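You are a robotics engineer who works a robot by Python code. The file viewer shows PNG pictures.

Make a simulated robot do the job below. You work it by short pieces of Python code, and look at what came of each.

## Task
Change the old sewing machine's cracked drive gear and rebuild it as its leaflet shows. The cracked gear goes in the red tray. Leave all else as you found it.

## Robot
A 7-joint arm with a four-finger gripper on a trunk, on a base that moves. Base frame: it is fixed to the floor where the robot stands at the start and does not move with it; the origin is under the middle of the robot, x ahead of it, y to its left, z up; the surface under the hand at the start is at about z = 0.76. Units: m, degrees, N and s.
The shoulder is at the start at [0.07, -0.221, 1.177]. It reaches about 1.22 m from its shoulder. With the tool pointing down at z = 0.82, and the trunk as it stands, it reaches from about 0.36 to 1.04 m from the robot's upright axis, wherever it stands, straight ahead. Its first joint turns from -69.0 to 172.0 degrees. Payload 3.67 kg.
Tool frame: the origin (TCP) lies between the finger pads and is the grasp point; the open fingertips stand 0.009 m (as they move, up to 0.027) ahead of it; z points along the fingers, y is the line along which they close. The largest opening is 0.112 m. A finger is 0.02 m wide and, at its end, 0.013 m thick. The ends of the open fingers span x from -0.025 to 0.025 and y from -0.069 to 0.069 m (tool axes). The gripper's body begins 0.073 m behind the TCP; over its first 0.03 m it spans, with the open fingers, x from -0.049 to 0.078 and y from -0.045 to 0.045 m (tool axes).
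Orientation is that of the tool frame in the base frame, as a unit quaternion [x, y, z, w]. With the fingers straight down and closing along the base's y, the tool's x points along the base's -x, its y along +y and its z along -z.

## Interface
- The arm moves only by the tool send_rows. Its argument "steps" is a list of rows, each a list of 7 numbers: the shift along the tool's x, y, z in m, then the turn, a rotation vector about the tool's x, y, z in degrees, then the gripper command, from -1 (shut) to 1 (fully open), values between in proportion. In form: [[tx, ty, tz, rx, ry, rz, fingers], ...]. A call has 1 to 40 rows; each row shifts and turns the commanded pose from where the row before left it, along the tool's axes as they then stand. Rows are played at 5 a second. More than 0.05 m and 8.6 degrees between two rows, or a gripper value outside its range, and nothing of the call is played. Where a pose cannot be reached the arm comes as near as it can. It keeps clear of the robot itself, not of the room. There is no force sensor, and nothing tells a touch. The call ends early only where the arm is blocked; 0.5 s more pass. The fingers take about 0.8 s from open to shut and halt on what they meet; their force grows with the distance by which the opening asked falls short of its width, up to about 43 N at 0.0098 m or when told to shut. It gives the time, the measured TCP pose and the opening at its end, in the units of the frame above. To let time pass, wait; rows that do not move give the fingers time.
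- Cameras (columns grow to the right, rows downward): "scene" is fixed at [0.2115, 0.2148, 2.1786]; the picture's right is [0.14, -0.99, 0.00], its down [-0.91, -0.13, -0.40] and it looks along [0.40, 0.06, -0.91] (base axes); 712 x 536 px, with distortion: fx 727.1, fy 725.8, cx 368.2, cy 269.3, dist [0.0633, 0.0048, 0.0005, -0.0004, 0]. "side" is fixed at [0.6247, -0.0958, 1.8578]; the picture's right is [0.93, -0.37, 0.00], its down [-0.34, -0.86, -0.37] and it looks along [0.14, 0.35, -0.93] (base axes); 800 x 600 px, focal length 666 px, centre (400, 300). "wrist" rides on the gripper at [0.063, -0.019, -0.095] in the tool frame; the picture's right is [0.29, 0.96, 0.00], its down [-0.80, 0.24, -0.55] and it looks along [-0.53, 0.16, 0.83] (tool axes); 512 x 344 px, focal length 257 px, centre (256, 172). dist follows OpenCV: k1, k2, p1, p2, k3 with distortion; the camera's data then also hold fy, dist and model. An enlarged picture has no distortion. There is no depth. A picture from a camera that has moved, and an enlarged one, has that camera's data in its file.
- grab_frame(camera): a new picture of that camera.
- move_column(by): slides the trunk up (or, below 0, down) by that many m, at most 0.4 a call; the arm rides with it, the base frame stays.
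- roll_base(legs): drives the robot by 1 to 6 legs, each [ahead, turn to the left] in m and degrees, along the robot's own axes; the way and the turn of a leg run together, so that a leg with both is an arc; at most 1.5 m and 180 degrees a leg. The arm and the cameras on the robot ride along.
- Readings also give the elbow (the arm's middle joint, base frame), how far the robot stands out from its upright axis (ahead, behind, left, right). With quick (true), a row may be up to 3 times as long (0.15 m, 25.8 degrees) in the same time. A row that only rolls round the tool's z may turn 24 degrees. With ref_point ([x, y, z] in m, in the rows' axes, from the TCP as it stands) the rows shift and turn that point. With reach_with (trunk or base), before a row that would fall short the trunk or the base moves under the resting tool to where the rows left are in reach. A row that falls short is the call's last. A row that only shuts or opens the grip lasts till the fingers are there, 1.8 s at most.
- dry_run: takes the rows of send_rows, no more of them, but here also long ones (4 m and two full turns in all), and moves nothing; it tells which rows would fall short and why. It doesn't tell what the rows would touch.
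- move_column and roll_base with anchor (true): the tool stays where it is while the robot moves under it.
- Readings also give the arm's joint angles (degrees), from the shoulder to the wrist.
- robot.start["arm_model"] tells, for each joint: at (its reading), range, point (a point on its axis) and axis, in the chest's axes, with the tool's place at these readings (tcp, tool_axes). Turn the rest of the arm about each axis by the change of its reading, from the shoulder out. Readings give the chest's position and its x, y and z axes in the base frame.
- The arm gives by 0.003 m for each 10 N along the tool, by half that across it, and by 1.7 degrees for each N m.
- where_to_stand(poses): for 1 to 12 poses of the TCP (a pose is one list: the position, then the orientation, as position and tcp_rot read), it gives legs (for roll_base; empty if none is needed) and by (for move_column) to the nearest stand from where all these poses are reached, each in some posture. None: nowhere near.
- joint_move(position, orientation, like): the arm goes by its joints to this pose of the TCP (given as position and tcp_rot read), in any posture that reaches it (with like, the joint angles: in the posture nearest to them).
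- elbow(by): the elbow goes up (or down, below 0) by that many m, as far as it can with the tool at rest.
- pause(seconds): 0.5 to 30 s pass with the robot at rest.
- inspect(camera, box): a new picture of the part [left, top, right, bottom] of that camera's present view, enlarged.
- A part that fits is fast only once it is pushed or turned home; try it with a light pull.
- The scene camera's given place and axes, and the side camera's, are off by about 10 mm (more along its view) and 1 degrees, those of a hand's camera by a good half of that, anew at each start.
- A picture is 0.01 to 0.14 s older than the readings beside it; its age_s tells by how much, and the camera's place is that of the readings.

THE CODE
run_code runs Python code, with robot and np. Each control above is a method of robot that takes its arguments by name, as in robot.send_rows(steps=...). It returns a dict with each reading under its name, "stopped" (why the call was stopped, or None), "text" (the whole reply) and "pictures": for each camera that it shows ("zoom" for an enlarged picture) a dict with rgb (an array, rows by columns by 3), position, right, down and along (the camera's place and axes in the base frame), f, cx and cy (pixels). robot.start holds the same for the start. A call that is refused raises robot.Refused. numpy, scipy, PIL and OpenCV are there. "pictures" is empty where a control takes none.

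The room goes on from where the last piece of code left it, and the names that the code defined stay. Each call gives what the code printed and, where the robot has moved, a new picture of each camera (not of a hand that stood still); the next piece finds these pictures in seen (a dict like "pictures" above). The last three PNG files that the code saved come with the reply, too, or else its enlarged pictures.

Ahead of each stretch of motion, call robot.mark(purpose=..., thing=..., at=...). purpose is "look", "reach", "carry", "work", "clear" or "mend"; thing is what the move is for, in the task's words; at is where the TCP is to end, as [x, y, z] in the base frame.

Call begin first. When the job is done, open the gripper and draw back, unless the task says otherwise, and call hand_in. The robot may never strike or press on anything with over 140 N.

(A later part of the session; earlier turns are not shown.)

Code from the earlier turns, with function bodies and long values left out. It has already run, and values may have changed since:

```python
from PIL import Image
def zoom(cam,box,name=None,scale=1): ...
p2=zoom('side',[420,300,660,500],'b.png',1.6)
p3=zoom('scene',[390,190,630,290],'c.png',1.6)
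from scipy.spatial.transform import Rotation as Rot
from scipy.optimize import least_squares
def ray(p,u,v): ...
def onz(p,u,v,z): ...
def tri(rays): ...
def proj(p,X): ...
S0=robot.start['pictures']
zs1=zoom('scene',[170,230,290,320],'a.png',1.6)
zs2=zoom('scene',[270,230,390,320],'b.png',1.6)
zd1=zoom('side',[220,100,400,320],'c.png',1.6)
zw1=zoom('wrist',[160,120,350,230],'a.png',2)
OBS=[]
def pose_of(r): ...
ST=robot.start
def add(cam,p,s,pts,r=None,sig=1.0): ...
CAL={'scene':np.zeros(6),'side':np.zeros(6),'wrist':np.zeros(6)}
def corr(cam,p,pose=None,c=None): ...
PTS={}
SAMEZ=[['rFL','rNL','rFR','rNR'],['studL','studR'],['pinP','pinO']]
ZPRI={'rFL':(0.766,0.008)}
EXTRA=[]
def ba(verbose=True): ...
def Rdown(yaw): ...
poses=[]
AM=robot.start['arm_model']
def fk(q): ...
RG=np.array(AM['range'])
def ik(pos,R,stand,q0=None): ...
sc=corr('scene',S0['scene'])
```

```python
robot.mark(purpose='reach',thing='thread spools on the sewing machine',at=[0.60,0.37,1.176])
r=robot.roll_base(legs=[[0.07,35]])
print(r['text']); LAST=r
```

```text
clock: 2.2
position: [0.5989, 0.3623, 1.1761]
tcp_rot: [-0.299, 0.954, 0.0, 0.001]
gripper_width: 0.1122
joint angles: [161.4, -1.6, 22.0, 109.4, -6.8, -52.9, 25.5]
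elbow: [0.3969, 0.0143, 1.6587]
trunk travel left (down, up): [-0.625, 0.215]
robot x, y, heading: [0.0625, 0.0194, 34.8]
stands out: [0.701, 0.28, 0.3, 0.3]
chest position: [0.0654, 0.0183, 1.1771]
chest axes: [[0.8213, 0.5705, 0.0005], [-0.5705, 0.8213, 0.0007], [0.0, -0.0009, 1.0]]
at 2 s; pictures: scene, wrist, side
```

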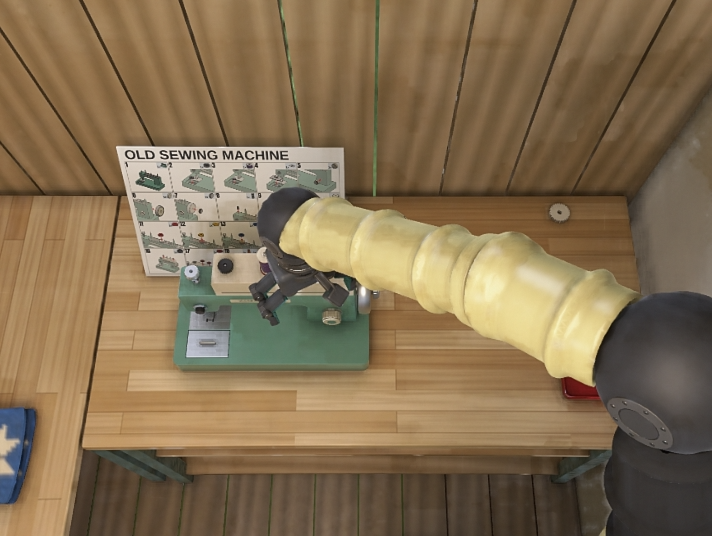

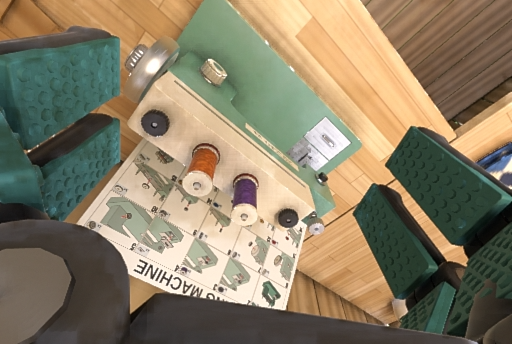

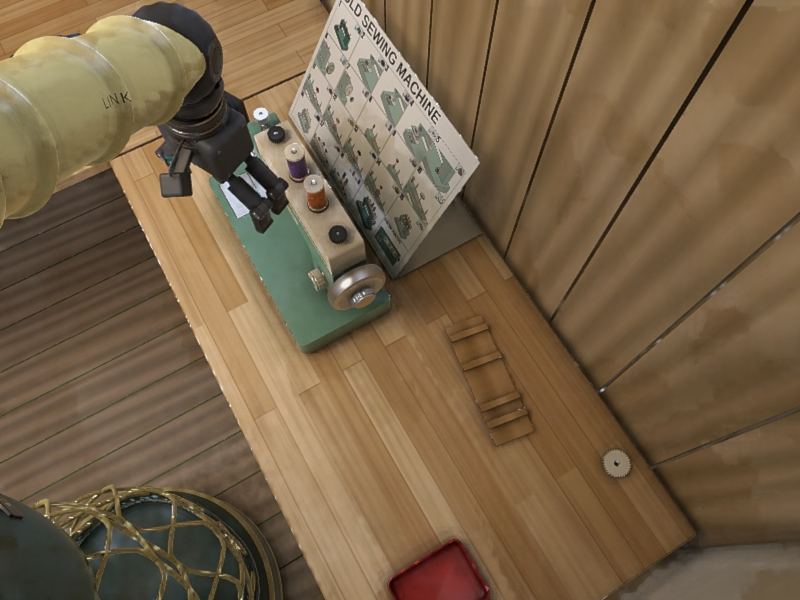

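```python
za=zoom('wrist',[120,95,240,205],'a.png',2)
zb=zoom('wrist',[215,160,335,245],'b.png',2)
zc=zoom('wrist',[120,130,270,290],'c.png',2)
print({a:b for a,b in za.items() if a!='rgb'})
print(LAST['position'],LAST['tcp_rot'])
```

```text
{'position': array([0.5595, 0.312 , 1.2712]), 'right': array([-0.7834,  0.6215,  0.0003]), 'down': array([0.5171, 0.6515, 0.5551]), 'along': array([ 0.3449,  0.4351, -0.8318]), 'f': 803.5, 'cx': 493.7, 'cy': 240.8, 'age_s': 0.039}
[0.5989, 0.3623, 1.1761] [-0.299, 0.954, 0.0, 0.001]
at 2 s; pictures: a.png, b.png, c.png
```

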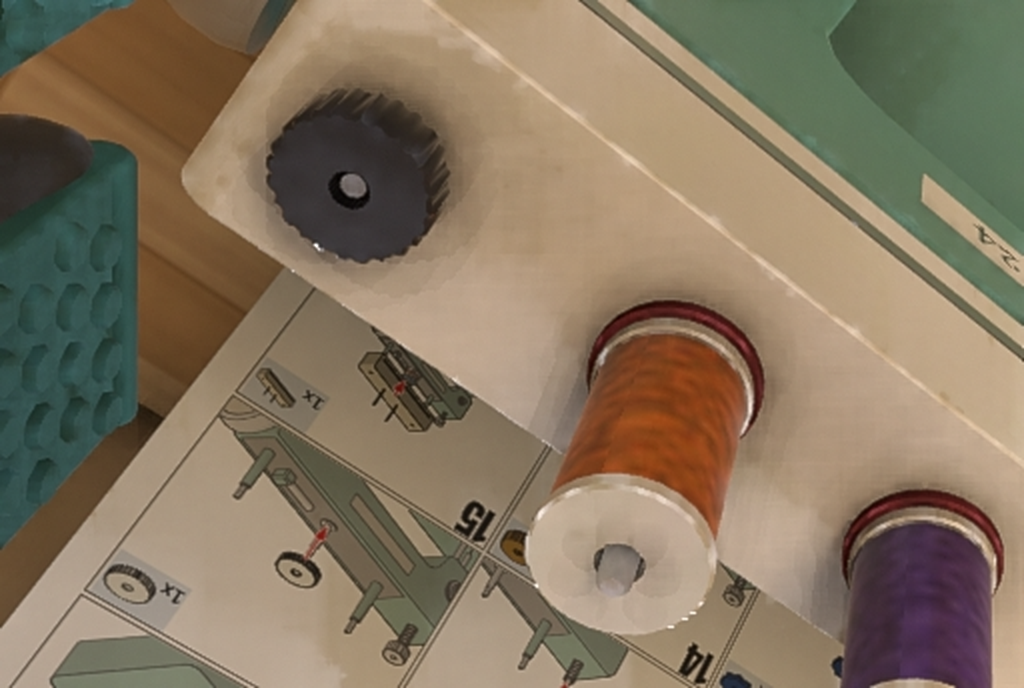

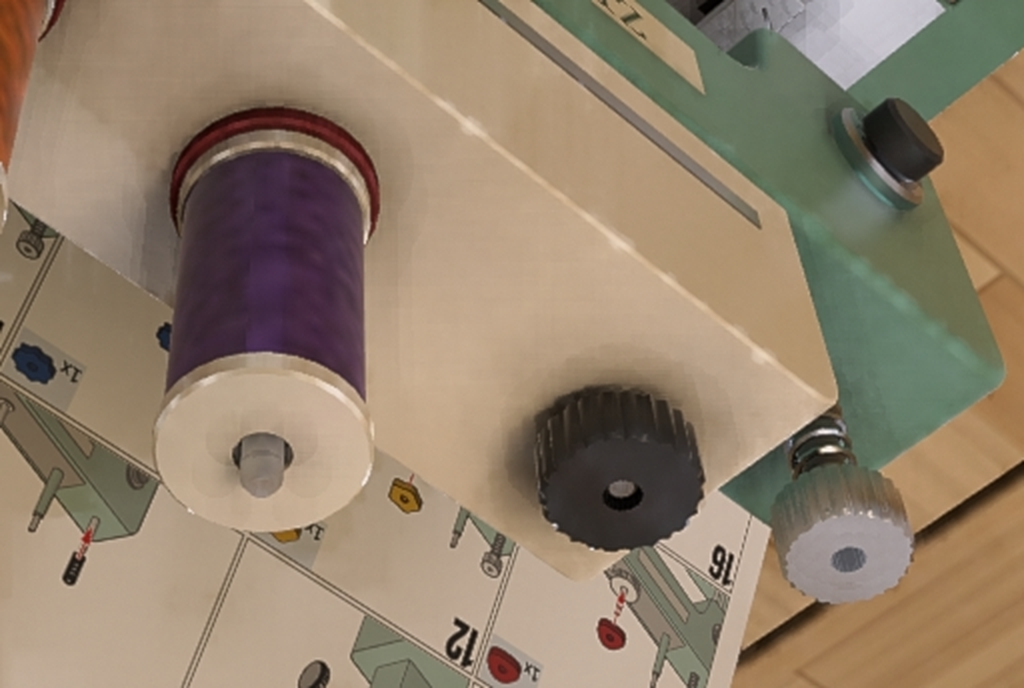

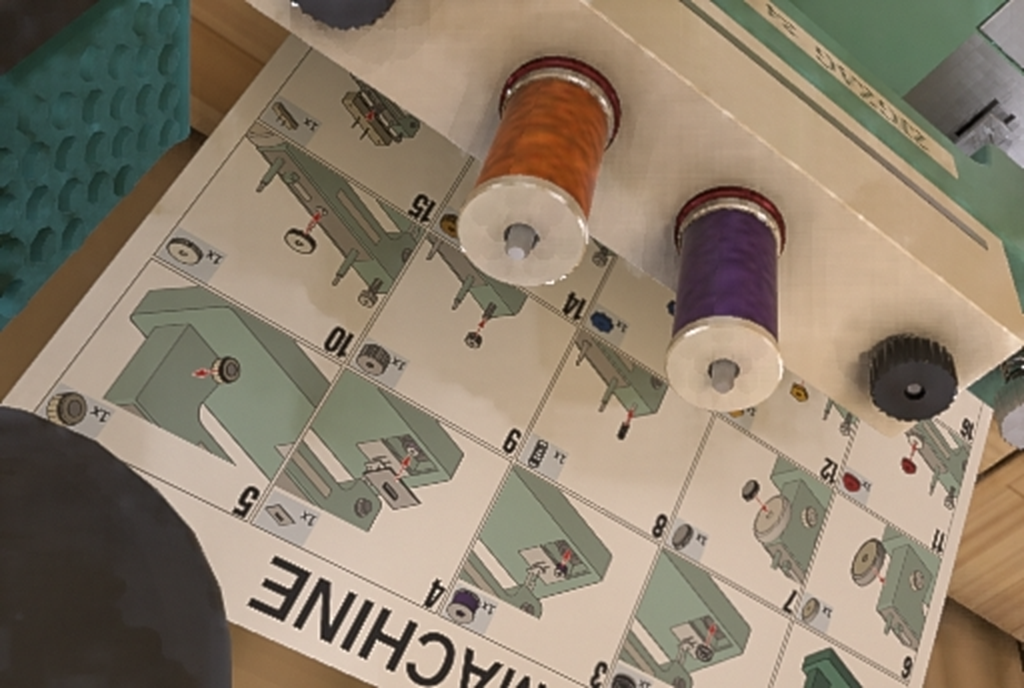

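```python
add('wrist',za,2,dict(studR=(353,186),pinO=(613,584),topO=(619,563),nutR=(349,190)),LAST)
add('wrist',zb,2,dict(pinP=(260,484),studL=(622,488),silver=(848,559),topP=(263,452),nutL=(622,495)),LAST)
add('scene',zs1,1.6,dict(topP=(899,232),nutL=(519,333)))
add('scene',zs2,1.6,dict(topO=(291,233),nutR=(656,334)))
add('side',zd1,1.6,dict(topP=(570,222),topO=(656,361),nutL=(491,142),nutR=(762,579)))
SAMEZ+= [['topO','topP'],['nutL','nutR']]
ba()
d=PTS['studL']-PTS['studR'];print(np.degrees(np.arctan2(d[1],d[0])),np.linalg.norm(d))

from scipy.spatial.transform import Slerp
def g_of(w): return float(np.clip(w/0.056-1,-1,1))
CMD=dict(p=np.array(LAST['position'],float),yaw=34.8,tilt=0.0,w=0.112)
def Rof(yaw,tilt=0.0): return Rdown(yaw)*Rot.from_euler('y',tilt,degrees=True)
def wrist_R(r=None):
    return Rot.from_quat((r or LAST)['tcp_rot'])
def state_vec(c): return np.r_[c['p'],c['yaw'],c['tilt'],c['w']]
def plan(wps,start=None,vmax=0.046,wmax=8.0,acc=0.022):
    """wps: dicts p,yaw,tilt,w,r (corner radius),v (m per row on the leg that ends here)"""
    cur=state_vec(start or CMD);V=[cur];sp=[];rad=[]
    for w in wps:
        n=V[-1].copy()
        if 'p' in w:n[:3]=w['p']
        if 'dp' in w:n[:3]+=w['dp']
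        if 'z' in w:n[2]=w['z']
        for i,k in((3,'yaw'),(4,'tilt'),(5,'w')):
            if k in w:n[i]=w[k]
        V.append(n);sp.append(w.get('v',vmax));rad.append(w.get('r',0.0))
    def ln(d): return max(np.linalg.norm(d[:3]),np.hypot(d[3],d[4])/wmax*vmax,abs(d[5])*1.7)
    pts=[V[0]];vl=[sp[0]]
    for i in range(1,len(V)):
        a=pts[-1];b=V[i];r=rad[i-1] if i<len(V)-1 else 0
        if r>0:
            c=V[i+1];f1=min(r/max(ln(b-a),1e-9),1.0);f2=min(r/max(ln(c-b),1e-9),0.5 if rad[i]>0 else 1.0)
            b1=b+(a-b)*f1;b2=b+(c-b)*f2
            for t in np.linspace(0,1,60)[1:]:pts.append(a+(b1-a)*t);vl.append(sp[i-1])
            for t in np.linspace(0,1,40)[1:]:pts.append((1-t)**2*b1+2*t*(1-t)*b+t*t*b2);vl.append(max(sp[i-1],sp[i]))
        else:
            for t in np.linspace(0,1,60)[1:]:pts.append(a+(b-a)*t);vl.append(sp[i-1])
    pts=np.array(pts);vl=np.array(vl,float);ds=np.array([ln(d) for d in np.diff(pts,axis=0)])
    vl[0]=min(vl[0],0.006);vl[-1]=min(vl[-1],0.005)
    for i in range(1,len(vl)):vl[i]=min(vl[i],np.sqrt(vl[i-1]**2+2*acc*ds[i-1]))
    for i in range(len(vl)-2,-1,-1):vl[i]=min(vl[i],np.sqrt(vl[i+1]**2+2*acc*ds[i]))
    t=np.r_[0,np.cumsum(ds/((vl[1:]+vl[:-1])/2))]+np.arange(len(vl))*1e-9
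    N=max(1,int(np.ceil(t[-1]-1e-3)));ts=np.linspace(0,t[-1],N+1)
    return np.array([np.interp(ts,t,pts[:,k]) for k in range(6)]).T
def to_rows(S):
    rows=[]
    for a,b in zip(S[:-1],S[1:]):
        Ra=Rof(a[3],a[4]);Rb=Rof(b[3],b[4])
        rows.append([float(x) for x in np.r_[Ra.inv().apply(b[:3]-a[:3]),(Ra.inv()*Rb).as_rotvec(degrees=True),g_of(b[5])]])
    return rows
def report(r):
    R=Rot.from_quat(r['tcp_rot']);e=(R*Rof(CMD['yaw'],CMD['tilt']).inv()).as_rotvec(degrees=True)
    print('t',r['clock'],'pos',r['position'],'err mm',np.round((np.array(r['position'])-CMD['p'])*1000,1),'rot err',np.round(e,2),'yaw',round(CMD['yaw'],1),'w',r['gripper_width'],'q',r['joint angles'],'STOP' if r['stopped'] else '',r['stopped'] or '')
def play(S,quiet=False):
    global LAST
    rows=to_rows(S)
    for i in range(0,len(rows),40):
        r=robot.send_rows(steps=rows[i:i+40]);LAST=r
        e=S[min(i+40,len(rows))]
        CMD.update(p=e[:3].copy(),yaw=e[3],tilt=e[4],w=e[5])
        if not quiet or r['stopped']:report(r)
        if r['stopped']:
            print(r['text']);raise RuntimeError('stopped')
    return r
def go(*wps,**k): return play(plan(list(wps),**k))
def dry(*wps,**k):
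    rows=to_rows(plan(list(wps),**k));print(len(rows),'rows');print(robot.dry_run(steps=rows[:40])['text'])
def grip(w):
    s=state_vec(CMD);e=s.copy();e[5]=w;return play(np.array([s,e]))
YM=98.8
dry(dict(p=np.r_[PTS['pinO'][:2],1.125],yaw=YM,w=0.056))
```

```text
scene [-0.9  1.6  7.3] [-0.34  0.03 -0.14] sd [5.2 5.4 8. ]
side [ 0.3  4.2 -3.4] [ 0.05  0.23 -0.11] sd [5.3 4.8 6.4]
wrist [ 3.2  3.9 10.8] [ 0.07 -0.14  0.47] sd [3.4 3.9 5.4]
gear [ 1.0079 -0.0859  0.774 ] sd [8.1 5.4 7.7]
nutL [0.6781 0.5325 1.0231] sd [4.9 5.3 5.9]
nutR [0.7073 0.3382 1.0231] sd [4.8 4.3 5.8]
pinO [0.6983 0.4004 1.0718] sd [4.7 4.5 5.7]
pinP [0.6895 0.4593 1.0719] sd [4.8 4.8 5.7]
rFL [0.9112 0.2264 0.7697] sd [7.1 5.1 6.9]
rFR [0.9089 0.0099 0.7697] sd [7.1 4.8 6.9]
rNL [0.8428 0.2269 0.7696] sd [6.5 4.8 6.9]
rNR [0.8408 0.0106 0.7697] sd [6.5 4.5 6.9]
silver [0.6685 0.5961 0.9954] sd [5.  5.7 6.1]
studL [0.678  0.5326 1.0213] sd [4.9 5.3 5.9]
studR [0.7072 0.3383 1.0213] sd [4.8 4.3 5.9]
topO [0.6979 0.4001 1.0671] sd [4.7 4.5 5.7]
topP [0.689  0.4591 1.0671] sd [4.8 4.8 5.7]
cost 8.682933637560332 110
[('rFL', 'wrist', [np.float64(-1.16), np.float64(-0.28)])]
98.54952904692207 0.19645740110331092
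10 rows
every row is in reach
at 2 s; pictures: scene, wrist, side
```

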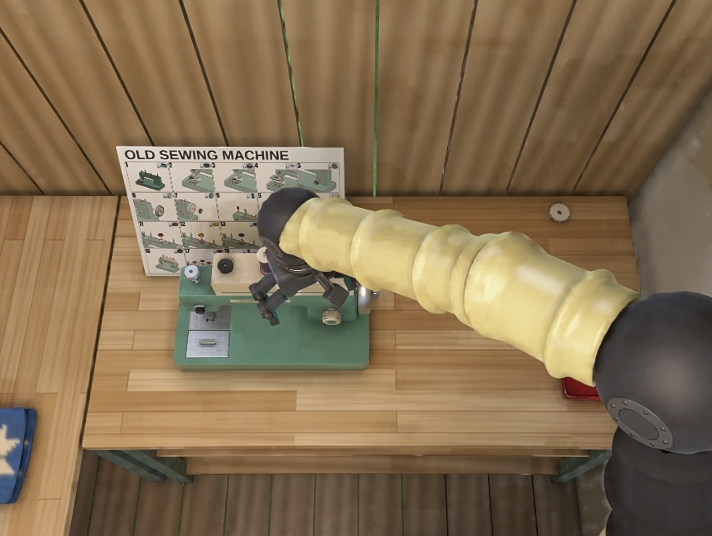

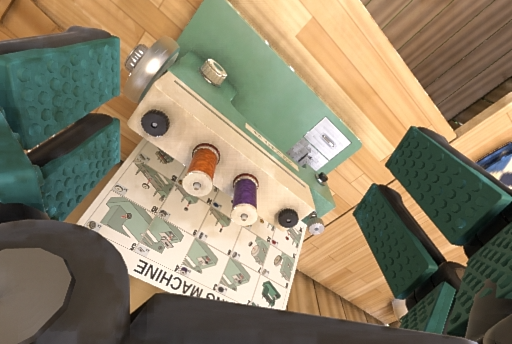

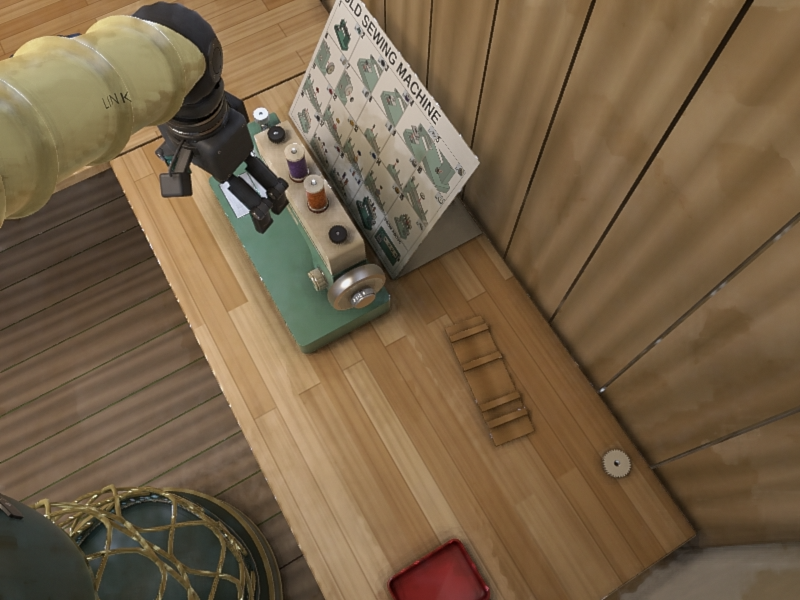

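```python
zl=zoom('wrist',[30,20,170,180],'a.png',2.5)
zr=zoom('wrist',[330,110,470,230],'b.png',2.5)
p0,R0=pose_of(LAST)
from PIL import ImageDraw
def draw(p,pts,name,s=2,cam='wrist',raw=False):
    im=Image.fromarray(p['rgb']);im=im.resize((int(im.width*s),int(im.height*s)),Image.LANCZOS);D=ImageDraw.Draw(im)
    q=p if raw else corr(cam,p)
    for X in pts:
        u,v=proj(q,X)*s;D.line([u-5,v,u+5,v],fill=(255,0,255));D.line([u,v-5,u,v+5],fill=(255,0,255))
    im.save(name)
tips=[p0+R0.apply([x,y,0.009]) for y in(-.0561,.0561) for x in (-.025,-.005,.005,.025)]
for t in tips[:4]:print(proj(zl,t)*2.5,proj(corr('wrist',zl),t)*2.5)
for t in tips[4:]:print(proj(zr,t)*2.5,proj(corr('wrist',zr),t)*2.5)
draw(zl,tips,'a.png',2.5);draw(zr,tips,'b.png',2.5)
```

```text
[713.6585 837.4883] [617.6058 800.591 ]
[721.8598 648.9766] [614.9602 588.4719]
[726.551  541.1467] [613.4267 465.5216]
[737.428  291.1303] [609.8133 175.8081]
[205.7364 810.935 ] [217.8837 784.4317]
[332.554  620.3869] [354.6713 573.7133]
[403.8111 513.3205] [432.3109 454.1111]
[565.551  270.3003] [610.6607 179.367 ]
at 2 s; pictures: a.png, b.png
```

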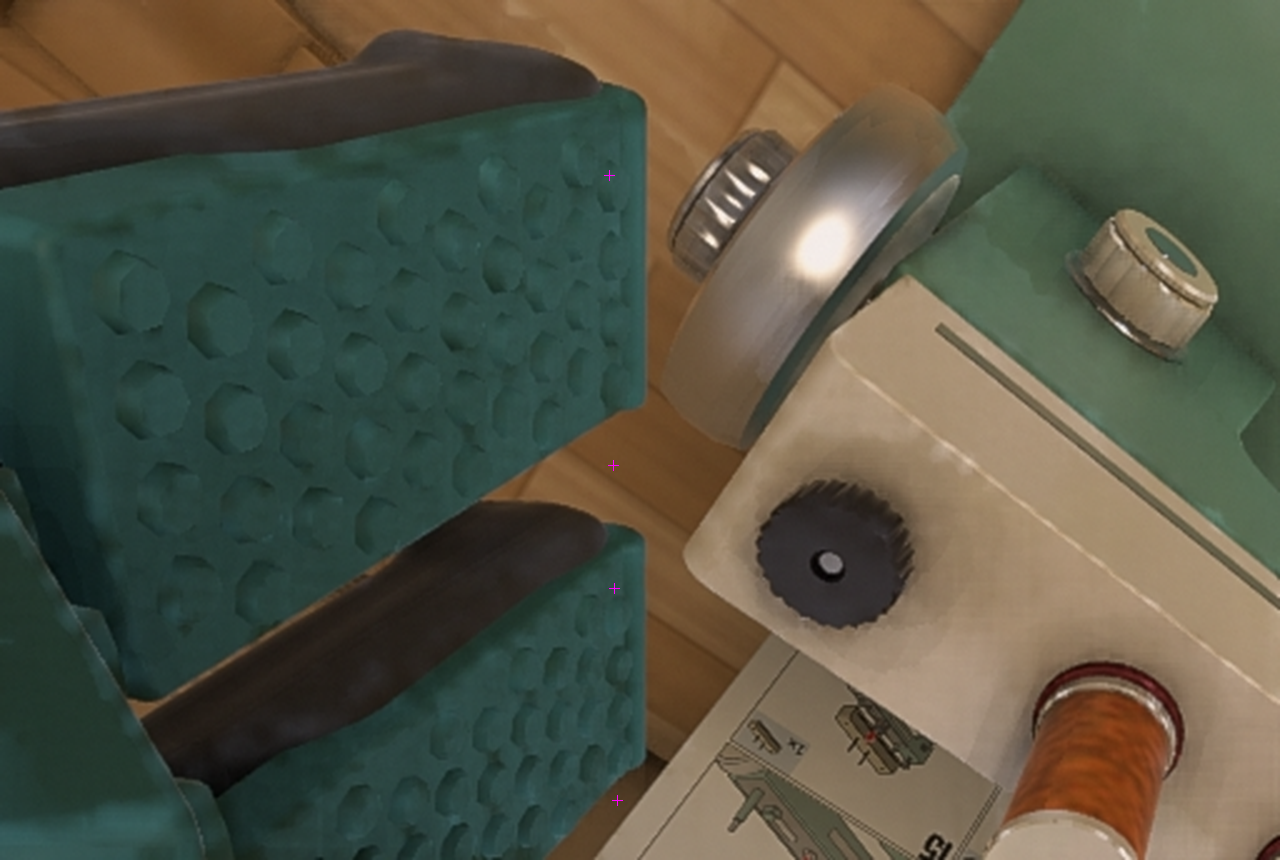

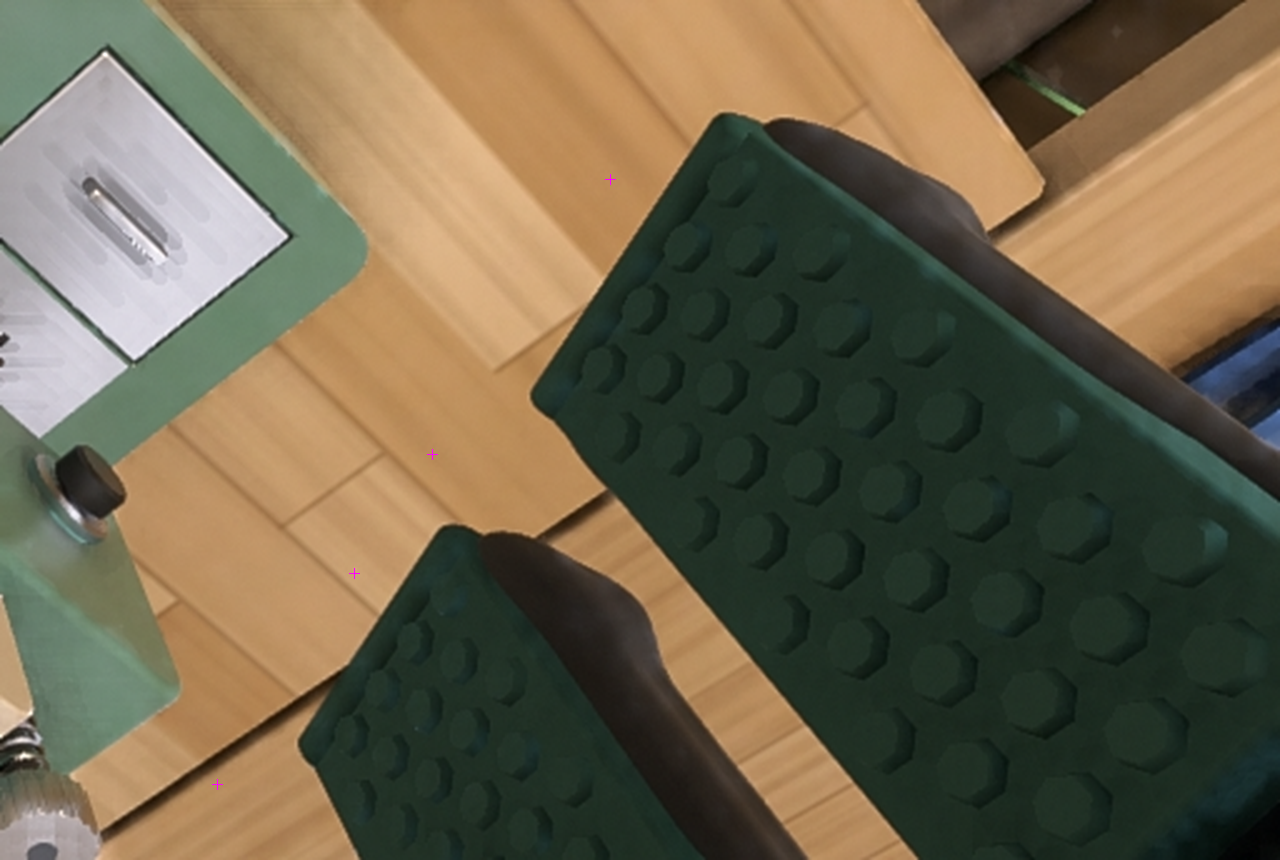

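```python
TIPOBS=[]
for p,ys,uv in ((zl,-.0561,[(647,92),(647,405),(646,533),(645,762)]),(zr,.0561,[(722,110),(528,400),(446,522),(296,745)])):
    for x,(u,v) in zip((.025,.005,-.005,-.025),uv):
        TIPOBS.append(({k:a for k,a in p.items() if k!='rgb'},p0+R0.apply([x,ys,0.009]),np.array([u,v])/2.5))
def tipres(c):
    r=[]
    for p,X,uv in TIPOBS:
        q=corr('wrist',p,None,c);r+=list((proj(q,X)-uv)*np.linalg.norm(X-q['position'])/q['f'])
    return np.array(r)
s=least_squares(lambda c:np.r_[tipres(c)/0.0005,c[3:]/np.radians(.5)],np.zeros(6),x_scale=.01)
print(s.x[:3]*1000,np.degrees(s.x[3:]),tipres(s.x)*1000)
import inspect as _i
TIPSIG=0.001
def ba(verbose=True,show=None):
    names=sorted({o[0] for o in OBS})
    names=[n for n in names if sum(o[0]==n for o in OBS)>1]
    obs=[o for o in OBS if o[0] in names]
    x0=[CAL['scene'],CAL['side'],CAL['wrist']]
    for n in names:
        x0.append(PTS[n] if n in PTS else tri([ray(corr(o[1],o[2]),o[3],o[4]) for o in obs if o[0]==n])[0])
    x0=np.concatenate(x0)
    def un(x): return dict(scene=x[:6],side=x[6:12],wrist=x[12:18]),{n:x[18+3*i:21+3*i] for i,n in enumerate(names)}
    def res(x,det=False):
        C,P=un(x);r=[];cache={}
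        for n,cam,p,u,v,ps,sig in obs:
            if id(p) not in cache: cache[id(p)]=corr(cam,p,ps,C[cam])
            q=cache[id(p)]
            d=np.linalg.norm(P[n]-q['position'])
            e=(proj(q,P[n])-[u,v])*d/q['f']
            s=np.hypot(sig*d/q['f'],np.hypot(0.0004,0.001*d) if cam=='wrist' else 0.0001)
            if det: r.append((n,cam,np.round(e*1000,1).tolist()))
            else: r+=list(e/s)
        if det: return r
        for cam,k in (('scene',1),('side',1),('wrist',0.7)):
            r+=list(C[cam][:3]/(np.array([.008,.008,.015])*k))+list(C[cam][3:]/(np.radians(0.8)*k))
        for g in SAMEZ:
            g=[a for a in g if a in P]
            r+=[(P[a][2]-P[g[0]][2])/0.0004 for a in g[1:]]
        for n,(z,s) in ZPRI.items():
            if n in P: r.append((P[n][2]-z)/s)
        for f in EXTRA: r+=list(f(P))
        r+=list(tipres(C['wrist'])/TIPSIG)
        return np.array(r)
    s=least_squares(res,x0,x_scale=0.01,loss='soft_l1',f_scale=2)
    C,P=un(s.x);CAL.update(C);PTS.update(P)
    cov=np.linalg.inv(s.jac.T@s.jac);sd=np.sqrt(np.diag(cov))
    if verbose:
        for i,k in enumerate(('scene','side','wrist')): print(k,np.round(C[k][:3]*1000,1),np.round(np.degrees(C[k][3:]),2),'sd',np.round(sd[6*i:6*i+3]*1000,1))
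        for i,n in enumerate(names):
            if show is None or n in show: print(n,P[n],'sd',np.round(sd[18+3*i:21+3*i]*1000,1))
        print('cost',s.cost,len(s.fun))
        print([(n,c,e) for n,c,e in res(s.x,True) if np.linalg.norm(e)>0.9])
ba()
```

```text
[-1.5832  7.0898 14.4782] [0.0024 0.0426 0.4969] [ 0.0032  0.0825 -0.0531 -0.12    0.0045  0.1153  0.0504 -0.2878  0.0834  0.0047  0.0373 -0.0304 -0.132   0.2157  0.0007  0.0206]
scene [-1.8 -0.8  2.3] [-0.21  0.09 -0.01] sd [5.1 5.1 5.8]
side [ 3.8  3.7 -7.8] [ 0.1   0.44 -0.03] sd [4.8 4.2 3.8]
wrist [-1.1  7.2 14.4] [ 0.02 -0.15  0.58] sd [0.8 0.6 0.6]
gear [ 1.0181 -0.0894  0.7681] sd [4.3 2.9 4.8]
nutL [0.6857 0.5352 1.0202] sd [1.6 1.7 1.8]
nutR [0.7146 0.3393 1.0201] sd [1.8 0.9 1.8]
pinO [0.7055 0.4019 1.0695] sd [1.7 1.1 1.7]
pinP [0.6968 0.4613 1.0695] sd [1.6 1.3 1.7]
rFL [0.921  0.2261 0.7642] sd [3.5 2.  3.4]
rFR [0.9181 0.0075 0.7642] sd [3.6 2.4 3.4]
rNL [0.8519 0.2268 0.7641] sd [3.1 1.8 3.4]
rNR [0.8494 0.0085 0.7642] sd [3.2 2.2 3.4]
silver [0.6762 0.5994 0.9923] sd [1.8 2.2 2.3]
studL [0.6856 0.5354 1.0183] sd [1.6 1.7 1.8]
studR [0.7146 0.3394 1.0183] sd [1.8 0.9 1.8]
topO [0.7051 0.4016 1.0648] sd [1.7 1.1 1.7]
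topP [0.6963 0.4612 1.0648] sd [1.6 1.3 1.7]
cost 8.528052301332051 126
[('rFL', 'wrist', [-1.2, -0.2])]
at 2 s; pictures: none, as the robot has not moved
```

```python
YM=98.5
robot.mark(purpose='reach',thing='orange spool',at=[0.7055,0.4018,1.062])
go(dict(p=[0.7053,0.4018,1.12],yaw=YM,w=0.054))
za=zoom('wrist',[170,60,350,190],'a.png',2)
zb=zoom('side',[250,90,400,250],'b.png',1.3)
```

```text
t 5.7 pos [0.705, 0.4048, 1.1215] err mm [-0.3  3.   1.5] rot err [-0.09  0.07  0.01] yaw 98.5 w 0.0538 q [143.4, 10.3, 30.9, 97.2, -30.5, -58.0, -25.5]
at 6 s; pictures: scene, wrist, side, a.png, b.png
```

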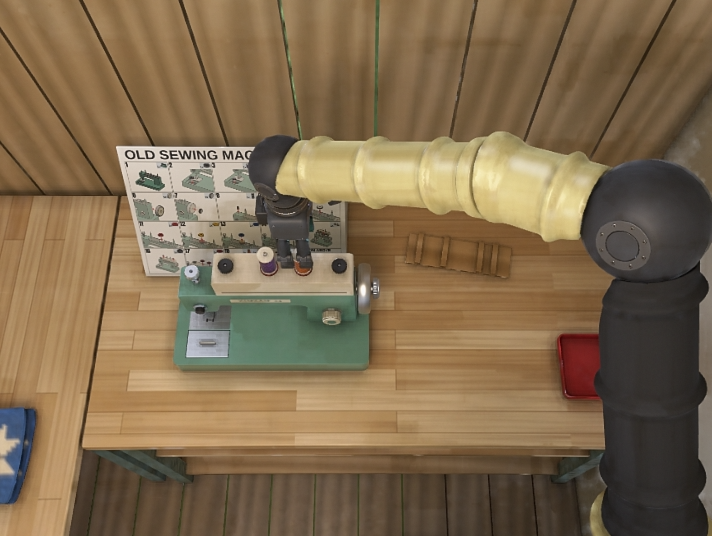

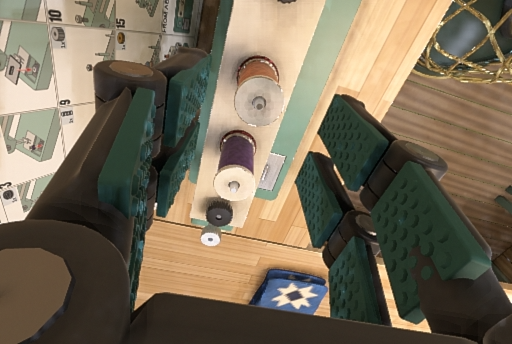

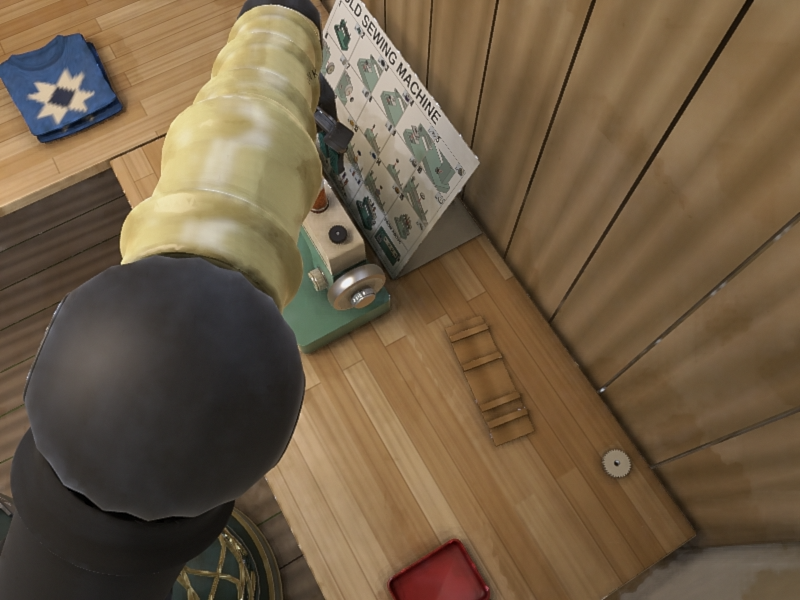

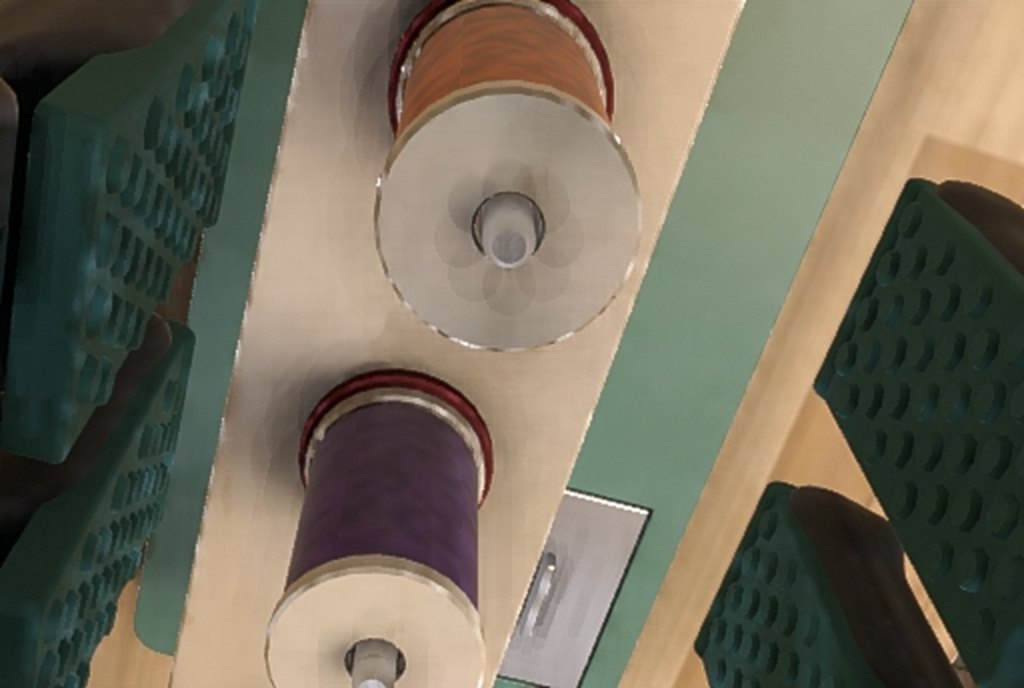

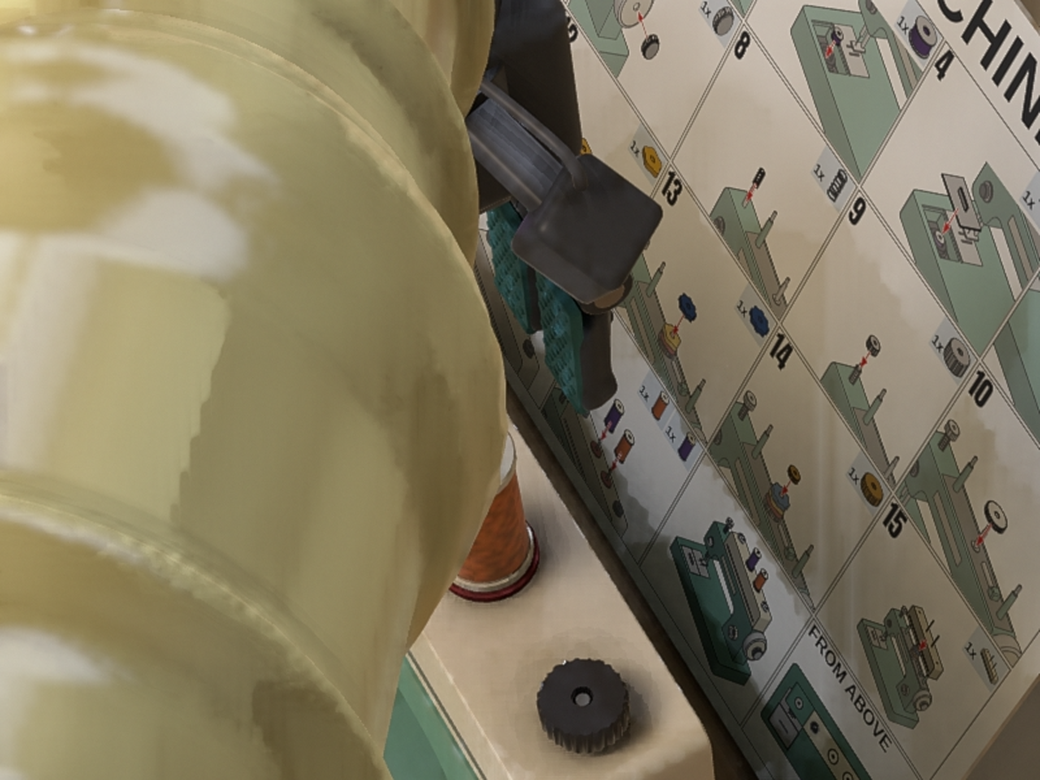

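```python
zb=zoom('wrist',[175,160,295,250],'a.png',2)
zc=zoom('wrist',[280,80,400,260],'b.png',2)
add('wrist',za,2,dict(pinO=(508,246),topO=(508,226)),LAST)
def totool(X,r=None):
    p,R=pose_of(r or LAST);return R.inv().apply(np.array(X)-p)
def on_tool_y(p,u,v,y,r=None):
    o,d=ray(corr('wrist',p),u,v);pp,R=pose_of(r or LAST);o=R.inv().apply(o-pp);d=R.inv().apply(d)
    return o+d*(y-o[1])/d[1]
for uv in ((912,177),(811,388),(770,480),(693,648)): print(on_tool_y(za,uv[0]/2,uv[1]/2,0.0269))
q=corr('wrist',za)
print(onz(q,254,123,PTS['pinO'][2]),PTS['pinO'])
print('spool dia',np.linalg.norm(onz(q,376/2,215/2,1.0648)-onz(q,642/2,215/2,1.0648)),'hole',np.linalg.norm(onz(q,472/2,226/2,1.0648)-onz(q,544/2,226/2,1.0648)))
```

```text
[0.0273 0.0269 0.0254]
[0.0072 0.0269 0.0262]
[-0.0025  0.0269  0.0259]
[-0.0227  0.0269  0.0258]
[0.7058 0.4011 1.0695] [0.7055 0.4019 1.0695]
spool dia 0.028393537887910054 hole 0.00772025610073665
at 6 s; pictures: a.png, b.png
```

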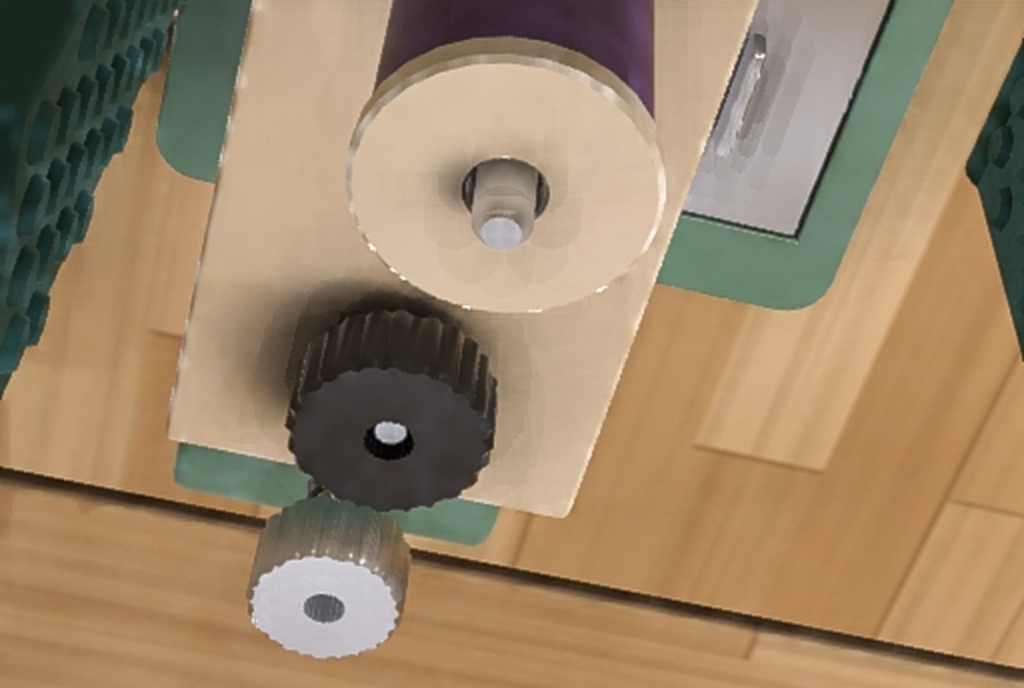

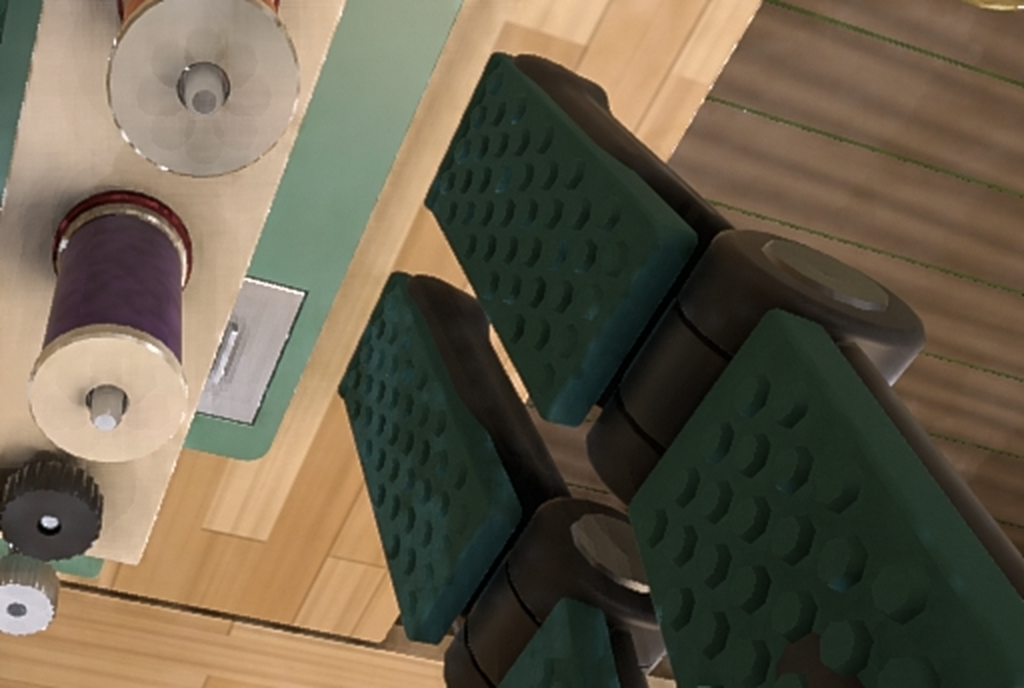

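```python
add('wrist',zb,2,dict(pinP=(501,232),topP=(506,191),studL=(390,432),nutL=(388,441),silver=(324,607)),LAST)
zl2=zoom('wrist',[140,30,260,200],'a.png',2.5)
zr2=zoom('wrist',[270,80,390,200],'b.png',2.5)
print(totool(zl2['position']))
ba()
```

```text
[ 0.063  -0.0191 -0.0946]
scene [ 0.7 -0.3  0.5] [-0.2   0.    0.12] sd [4.1 4.4 3. ]
side [ 3.9  6.2 -7.7] [0.2  0.44 0.1 ] sd [4.  3.3 2.3]
wrist [-1.2  7.5 14.6] [ 0.15 -0.19  0.73] sd [0.5 0.5 0.6]
gear [ 1.0174 -0.0903  0.7669] sd [3.2 1.5 4.4]
nutL [0.6863 0.5354 1.0194] sd [0.5 0.6 1.2]
nutR [0.7147 0.3389 1.0193] sd [0.6 0.5 1.2]
pinO [0.7057 0.4015 1.069 ] sd [0.4 0.4 1. ]
pinP [0.6971 0.4611 1.0691] sd [0.4 0.4 0.9]
rFL [0.921  0.2257 0.7631] sd [2.1 1.3 2.8]
rFR [0.9176 0.0069 0.7632] sd [2.3 1.2 2.9]
rNL [0.8519 0.2266 0.7631] sd [1.8 1.2 2.8]
rNR [0.8488 0.008  0.7632] sd [2.  1.1 2.9]
silver [0.677  0.6    0.9912] sd [0.6 0.9 1.5]
studL [0.6862 0.5356 1.0175] sd [0.5 0.6 1.2]
studR [0.7147 0.3391 1.0175] sd [0.6 0.5 1.2]
topO [0.7056 0.4014 1.0637] sd [0.4 0.4 1. ]
topP [0.6969 0.4611 1.0637] sd [0.4 0.4 1. ]
cost 10.686192682108969 140
[('rFL', 'wrist', [-1.2, -0.2])]
at 6 s; pictures: a.png, b.png
```

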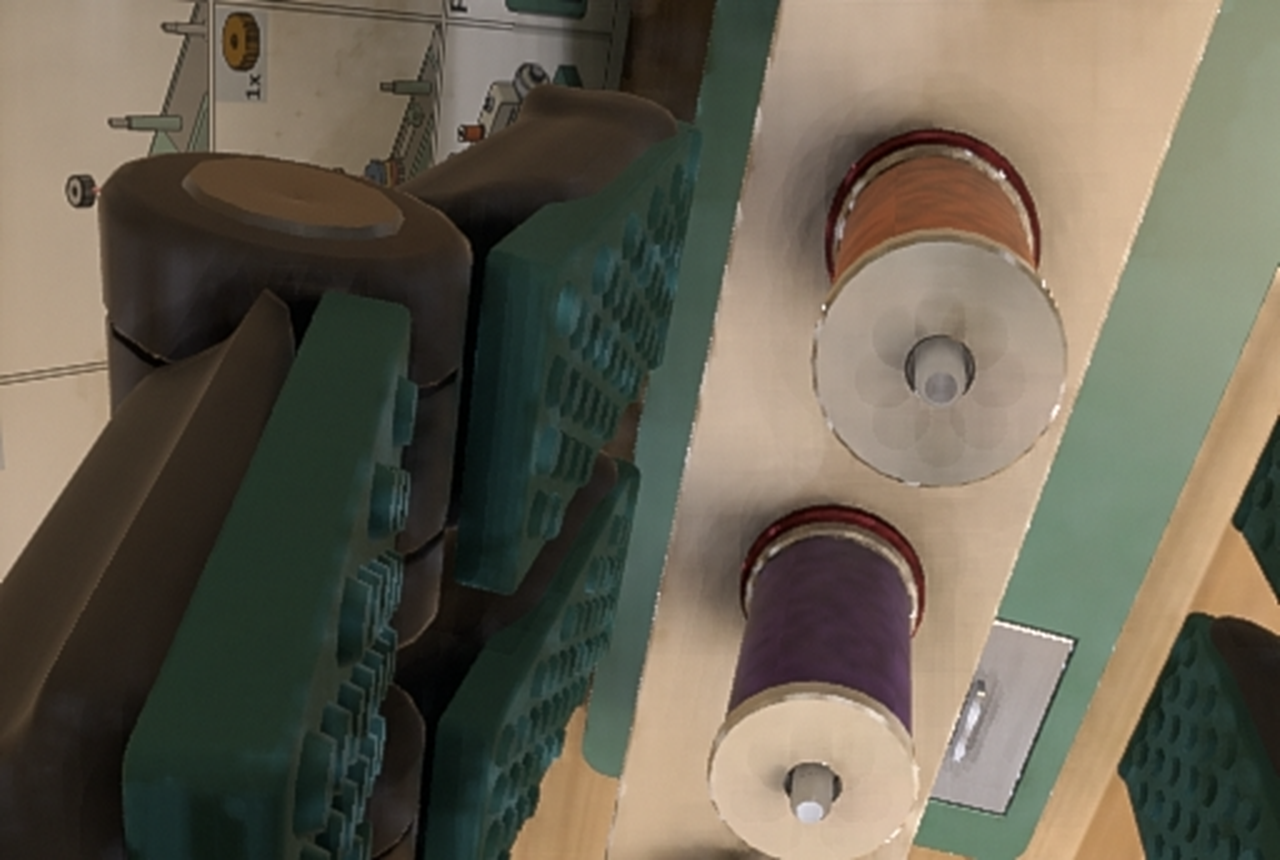

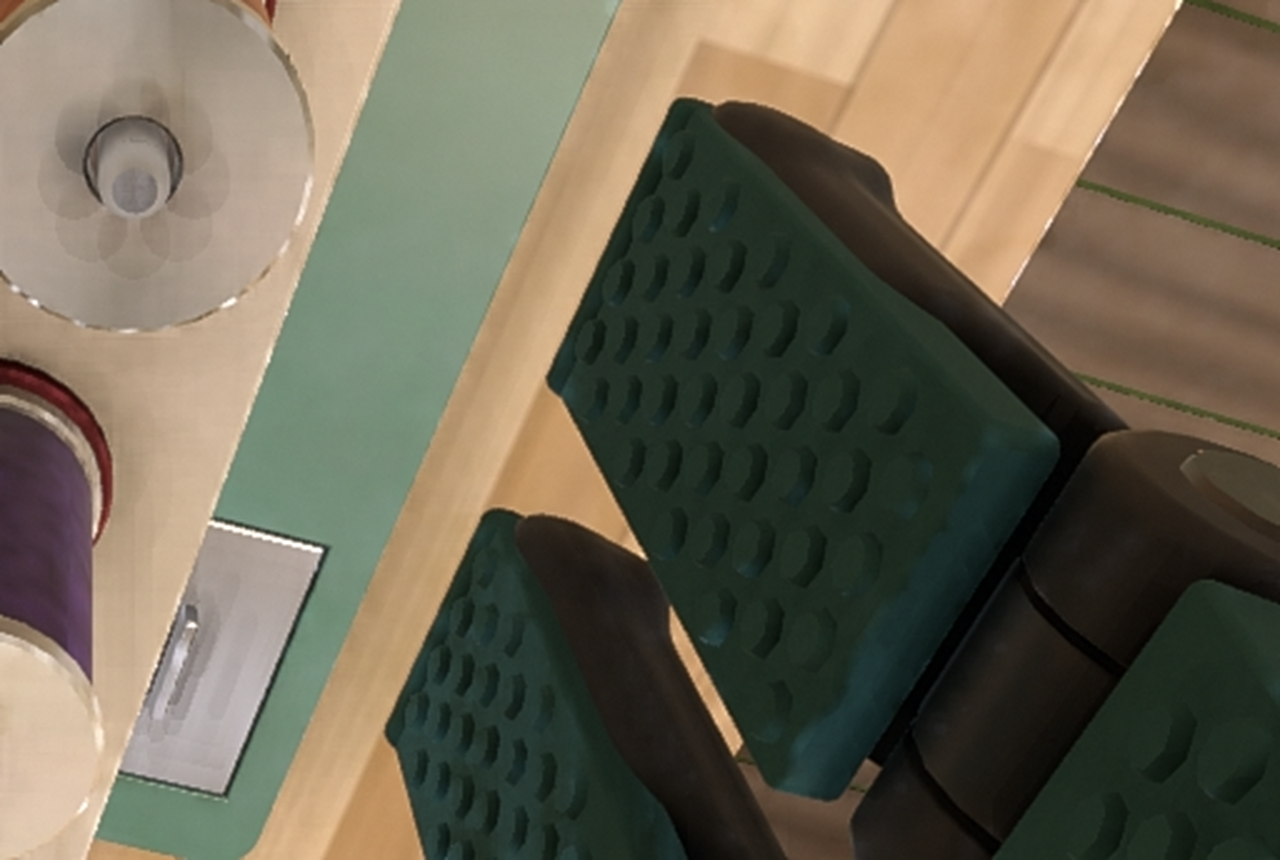

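```python
def on_tool(p,u,v,ax,val,r=None):
    o,d=ray(corr('wrist',p),u,v);pp,R=pose_of(r or LAST);o=R.inv().apply(o-pp);d=R.inv().apply(d)
    return o+d*(val-o[ax])/d[ax]
for p,L in ((zl2,[(702,127),(662,365),(641,466)]),(zr2,[(678,97),(545,382),(488,508),(383,735)])):
    for x,(u,v) in zip((.025,.005,-.005,-.025),L):
        print(x,on_tool(p,u/2.5,v/2.5,0,x),on_tool(p,u/2.5,v/2.5,2,0.023))
print('pad root',on_tool(zr2,1060/2.5,440/2.5,1,0.0275))
# cover corners (top, left end), nut size
q=corr('wrist',zb)
c1=tri([ray(q,168/2,438/2),ray(corr('scene',zs1),413/1.6,224/1.6),ray(corr('side',zd1),543/1.6,88/1.6)]);print(c1)
c2=tri([ray(q,568/2,518/2),ray(corr('scene',zs1),388/1.6,510/1.6),ray(corr('side',zd1),397/1.6,154/1.6)]);print(c2)
print(np.linalg.norm(c1[0]-c2[0]))
print('nut dia',np.linalg.norm(onz(q,288/2,428/2,1.0194)-onz(q,493/2,445/2,1.0194)),'hole',np.linalg.norm(onz(q,364/2,440/2,1.0194)-onz(q,413/2,442/2,1.0194)),'stud',np.linalg.norm(onz(q,374/2,432/2,1.0175)-onz(q,406/2,432/2,1.0175)))
```

```text
0.025 [ 0.025  -0.0287  0.0378] [ 0.0279 -0.0272  0.023 ]
0.005 [ 0.005  -0.0279  0.0322] [ 0.0084 -0.027   0.023 ]
-0.005 [-0.005  -0.028   0.0313] [-0.0012 -0.0272  0.023 ]
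0.025 [0.025  0.0308 0.0357] [0.0275 0.0259 0.023 ]
0.005 [0.005  0.0291 0.0317] [0.0082 0.0258 0.023 ]
-0.005 [-0.005   0.0288  0.0308] [-0.0014  0.0258  0.023 ]
-0.025 [-0.025   0.028   0.0291] [-0.0211  0.0257  0.023 ]
pad root [ 0.0289  0.0275 -0.0241]
(array([0.7116, 0.564 , 1.0024]), [0.0005726185489837207, 0.0007867595531351482, 0.0006035963564984907])
(array([0.6543, 0.555 , 1.0033]), [0.000880848517763869, 0.0008623371230341211, 0.00044311750029289525])
0.058007453523009636
nut dia 0.026528588439997444 hole 0.006346993382211973 stud 0.00418298842945327
at 6 s; pictures: none, as the robot has not moved
```

```python
TIP2=[]
def addtip(tag,p,s,side,L,pose):
    for k,uv in enumerate(L):
        if uv is not None: TIP2.append((tag,{a:b for a,b in p.items() if a!='rgb'},pose,side,k,np.array(uv)/s))
addtip(0,zl,2.5,-1,[(647,92),(647,405),(646,533),(645,762)],(p0,R0))
addtip(0,zr,2.5,1,[(722,110),(528,400),(446,522),(296,745)],(p0,R0))
addtip(1,zl2,2.5,-1,[(702,127),(662,365),(641,466)],pose_of(LAST))
addtip(1,zr2,2.5,1,[(678,97),(545,382),(488,508),(383,735)],pose_of(LAST))
def tr2(c,g):
    xo,xi,y0,z0,y1,z1=g;r=[]
    for tag,p,(pp,R),side,k,uv in TIP2:
        X=pp+R.apply([(xo,xi,-xi,-xo)[k],side*(y0,y1)[tag],(z0,z1)[tag]])
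        q=corr('wrist',p,None,c);r+=list((proj(q,X)-uv)*np.linalg.norm(X-q['position'])/q['f'])
    return np.array(r)
g0=np.array([.025,.005,.0561,.009,.0269,.024])
s=least_squares(lambda x:np.r_[tr2(x[:6],x[6:])/0.0002,x[3:6]/np.radians(.5),(x[6:]-g0)/[.0005,.0005,.0007,.0005,.001,.004]],np.r_[CAL['wrist'],g0],x_scale=.01)
print(s.x[:3]*1000,np.degrees(s.x[3:6]),s.x[6:]*1000);print(np.round(tr2(s.x[:6],s.x[6:])*1000,2))
print(zl['position'],p0,R0.inv().apply(zl['position']-p0),R0.inv().apply(zl['right']),R0.inv().apply(zl['along']))
pp,R=pose_of(LAST);print(R.inv().apply(zl2['position']-pp),R.inv().apply(zl2['right']),R.inv().apply(zl2['along']))
TIPSIG=0.02;ba(show=['pinO','nutL','gear']);TIPSIG=0.001
```

```text
[-1.724   5.642  15.2994] [-0.7461  0.0222  0.4136] [25.2544  4.9737 55.5501  8.8968 28.0589 30.1643]
[ 0.06 -0.58  0.11 -0.12  0.21  0.12  0.36  0.02  0.79 -0.38  0.23 -0.05 -0.03  0.14 -0.23  0.08 -0.16  0.66 -0.47  0.14 -0.22 -0.08 -0.26  0.55 -0.23  0.32
 -0.24 -0.04 -0.09 -0.69]
[0.5595 0.312  1.2712] [0.5989 0.3623 1.1761] [ 0.0609 -0.0189 -0.0952] [ 0.2885  0.9575 -0.0014] [-0.53    0.1609  0.8327]
[ 0.063  -0.0191 -0.0946] [ 0.29    0.957  -0.0008] [-0.5283  0.1608  0.8338]
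scene [-1.3 -1.1  2.7] [-0.22  0.07  0.11] sd [4.9 4.9 6.2]
side [ 2.7  4.1 -7.2] [0.12 0.49 0.09] sd [4.8 4.5 5.2]
wrist [-1.4  8.4 14.8] [ 0.22 -0.11  0.79] sd [1.1 2.9 4.2]
gear [ 1.0176 -0.0896  0.7665] sd [3.4 2.  6.4]
nutL [0.6861 0.5354 1.0202] sd [0.6 0.6 4.9]
pinO [0.7055 0.4018 1.0699] sd [0.8 0.7 4.9]
cost 9.804897877561014 140
[('rFL', 'wrist', [-1.2, -0.3])]
at 6 s; pictures: none, as the robot has not moved
```

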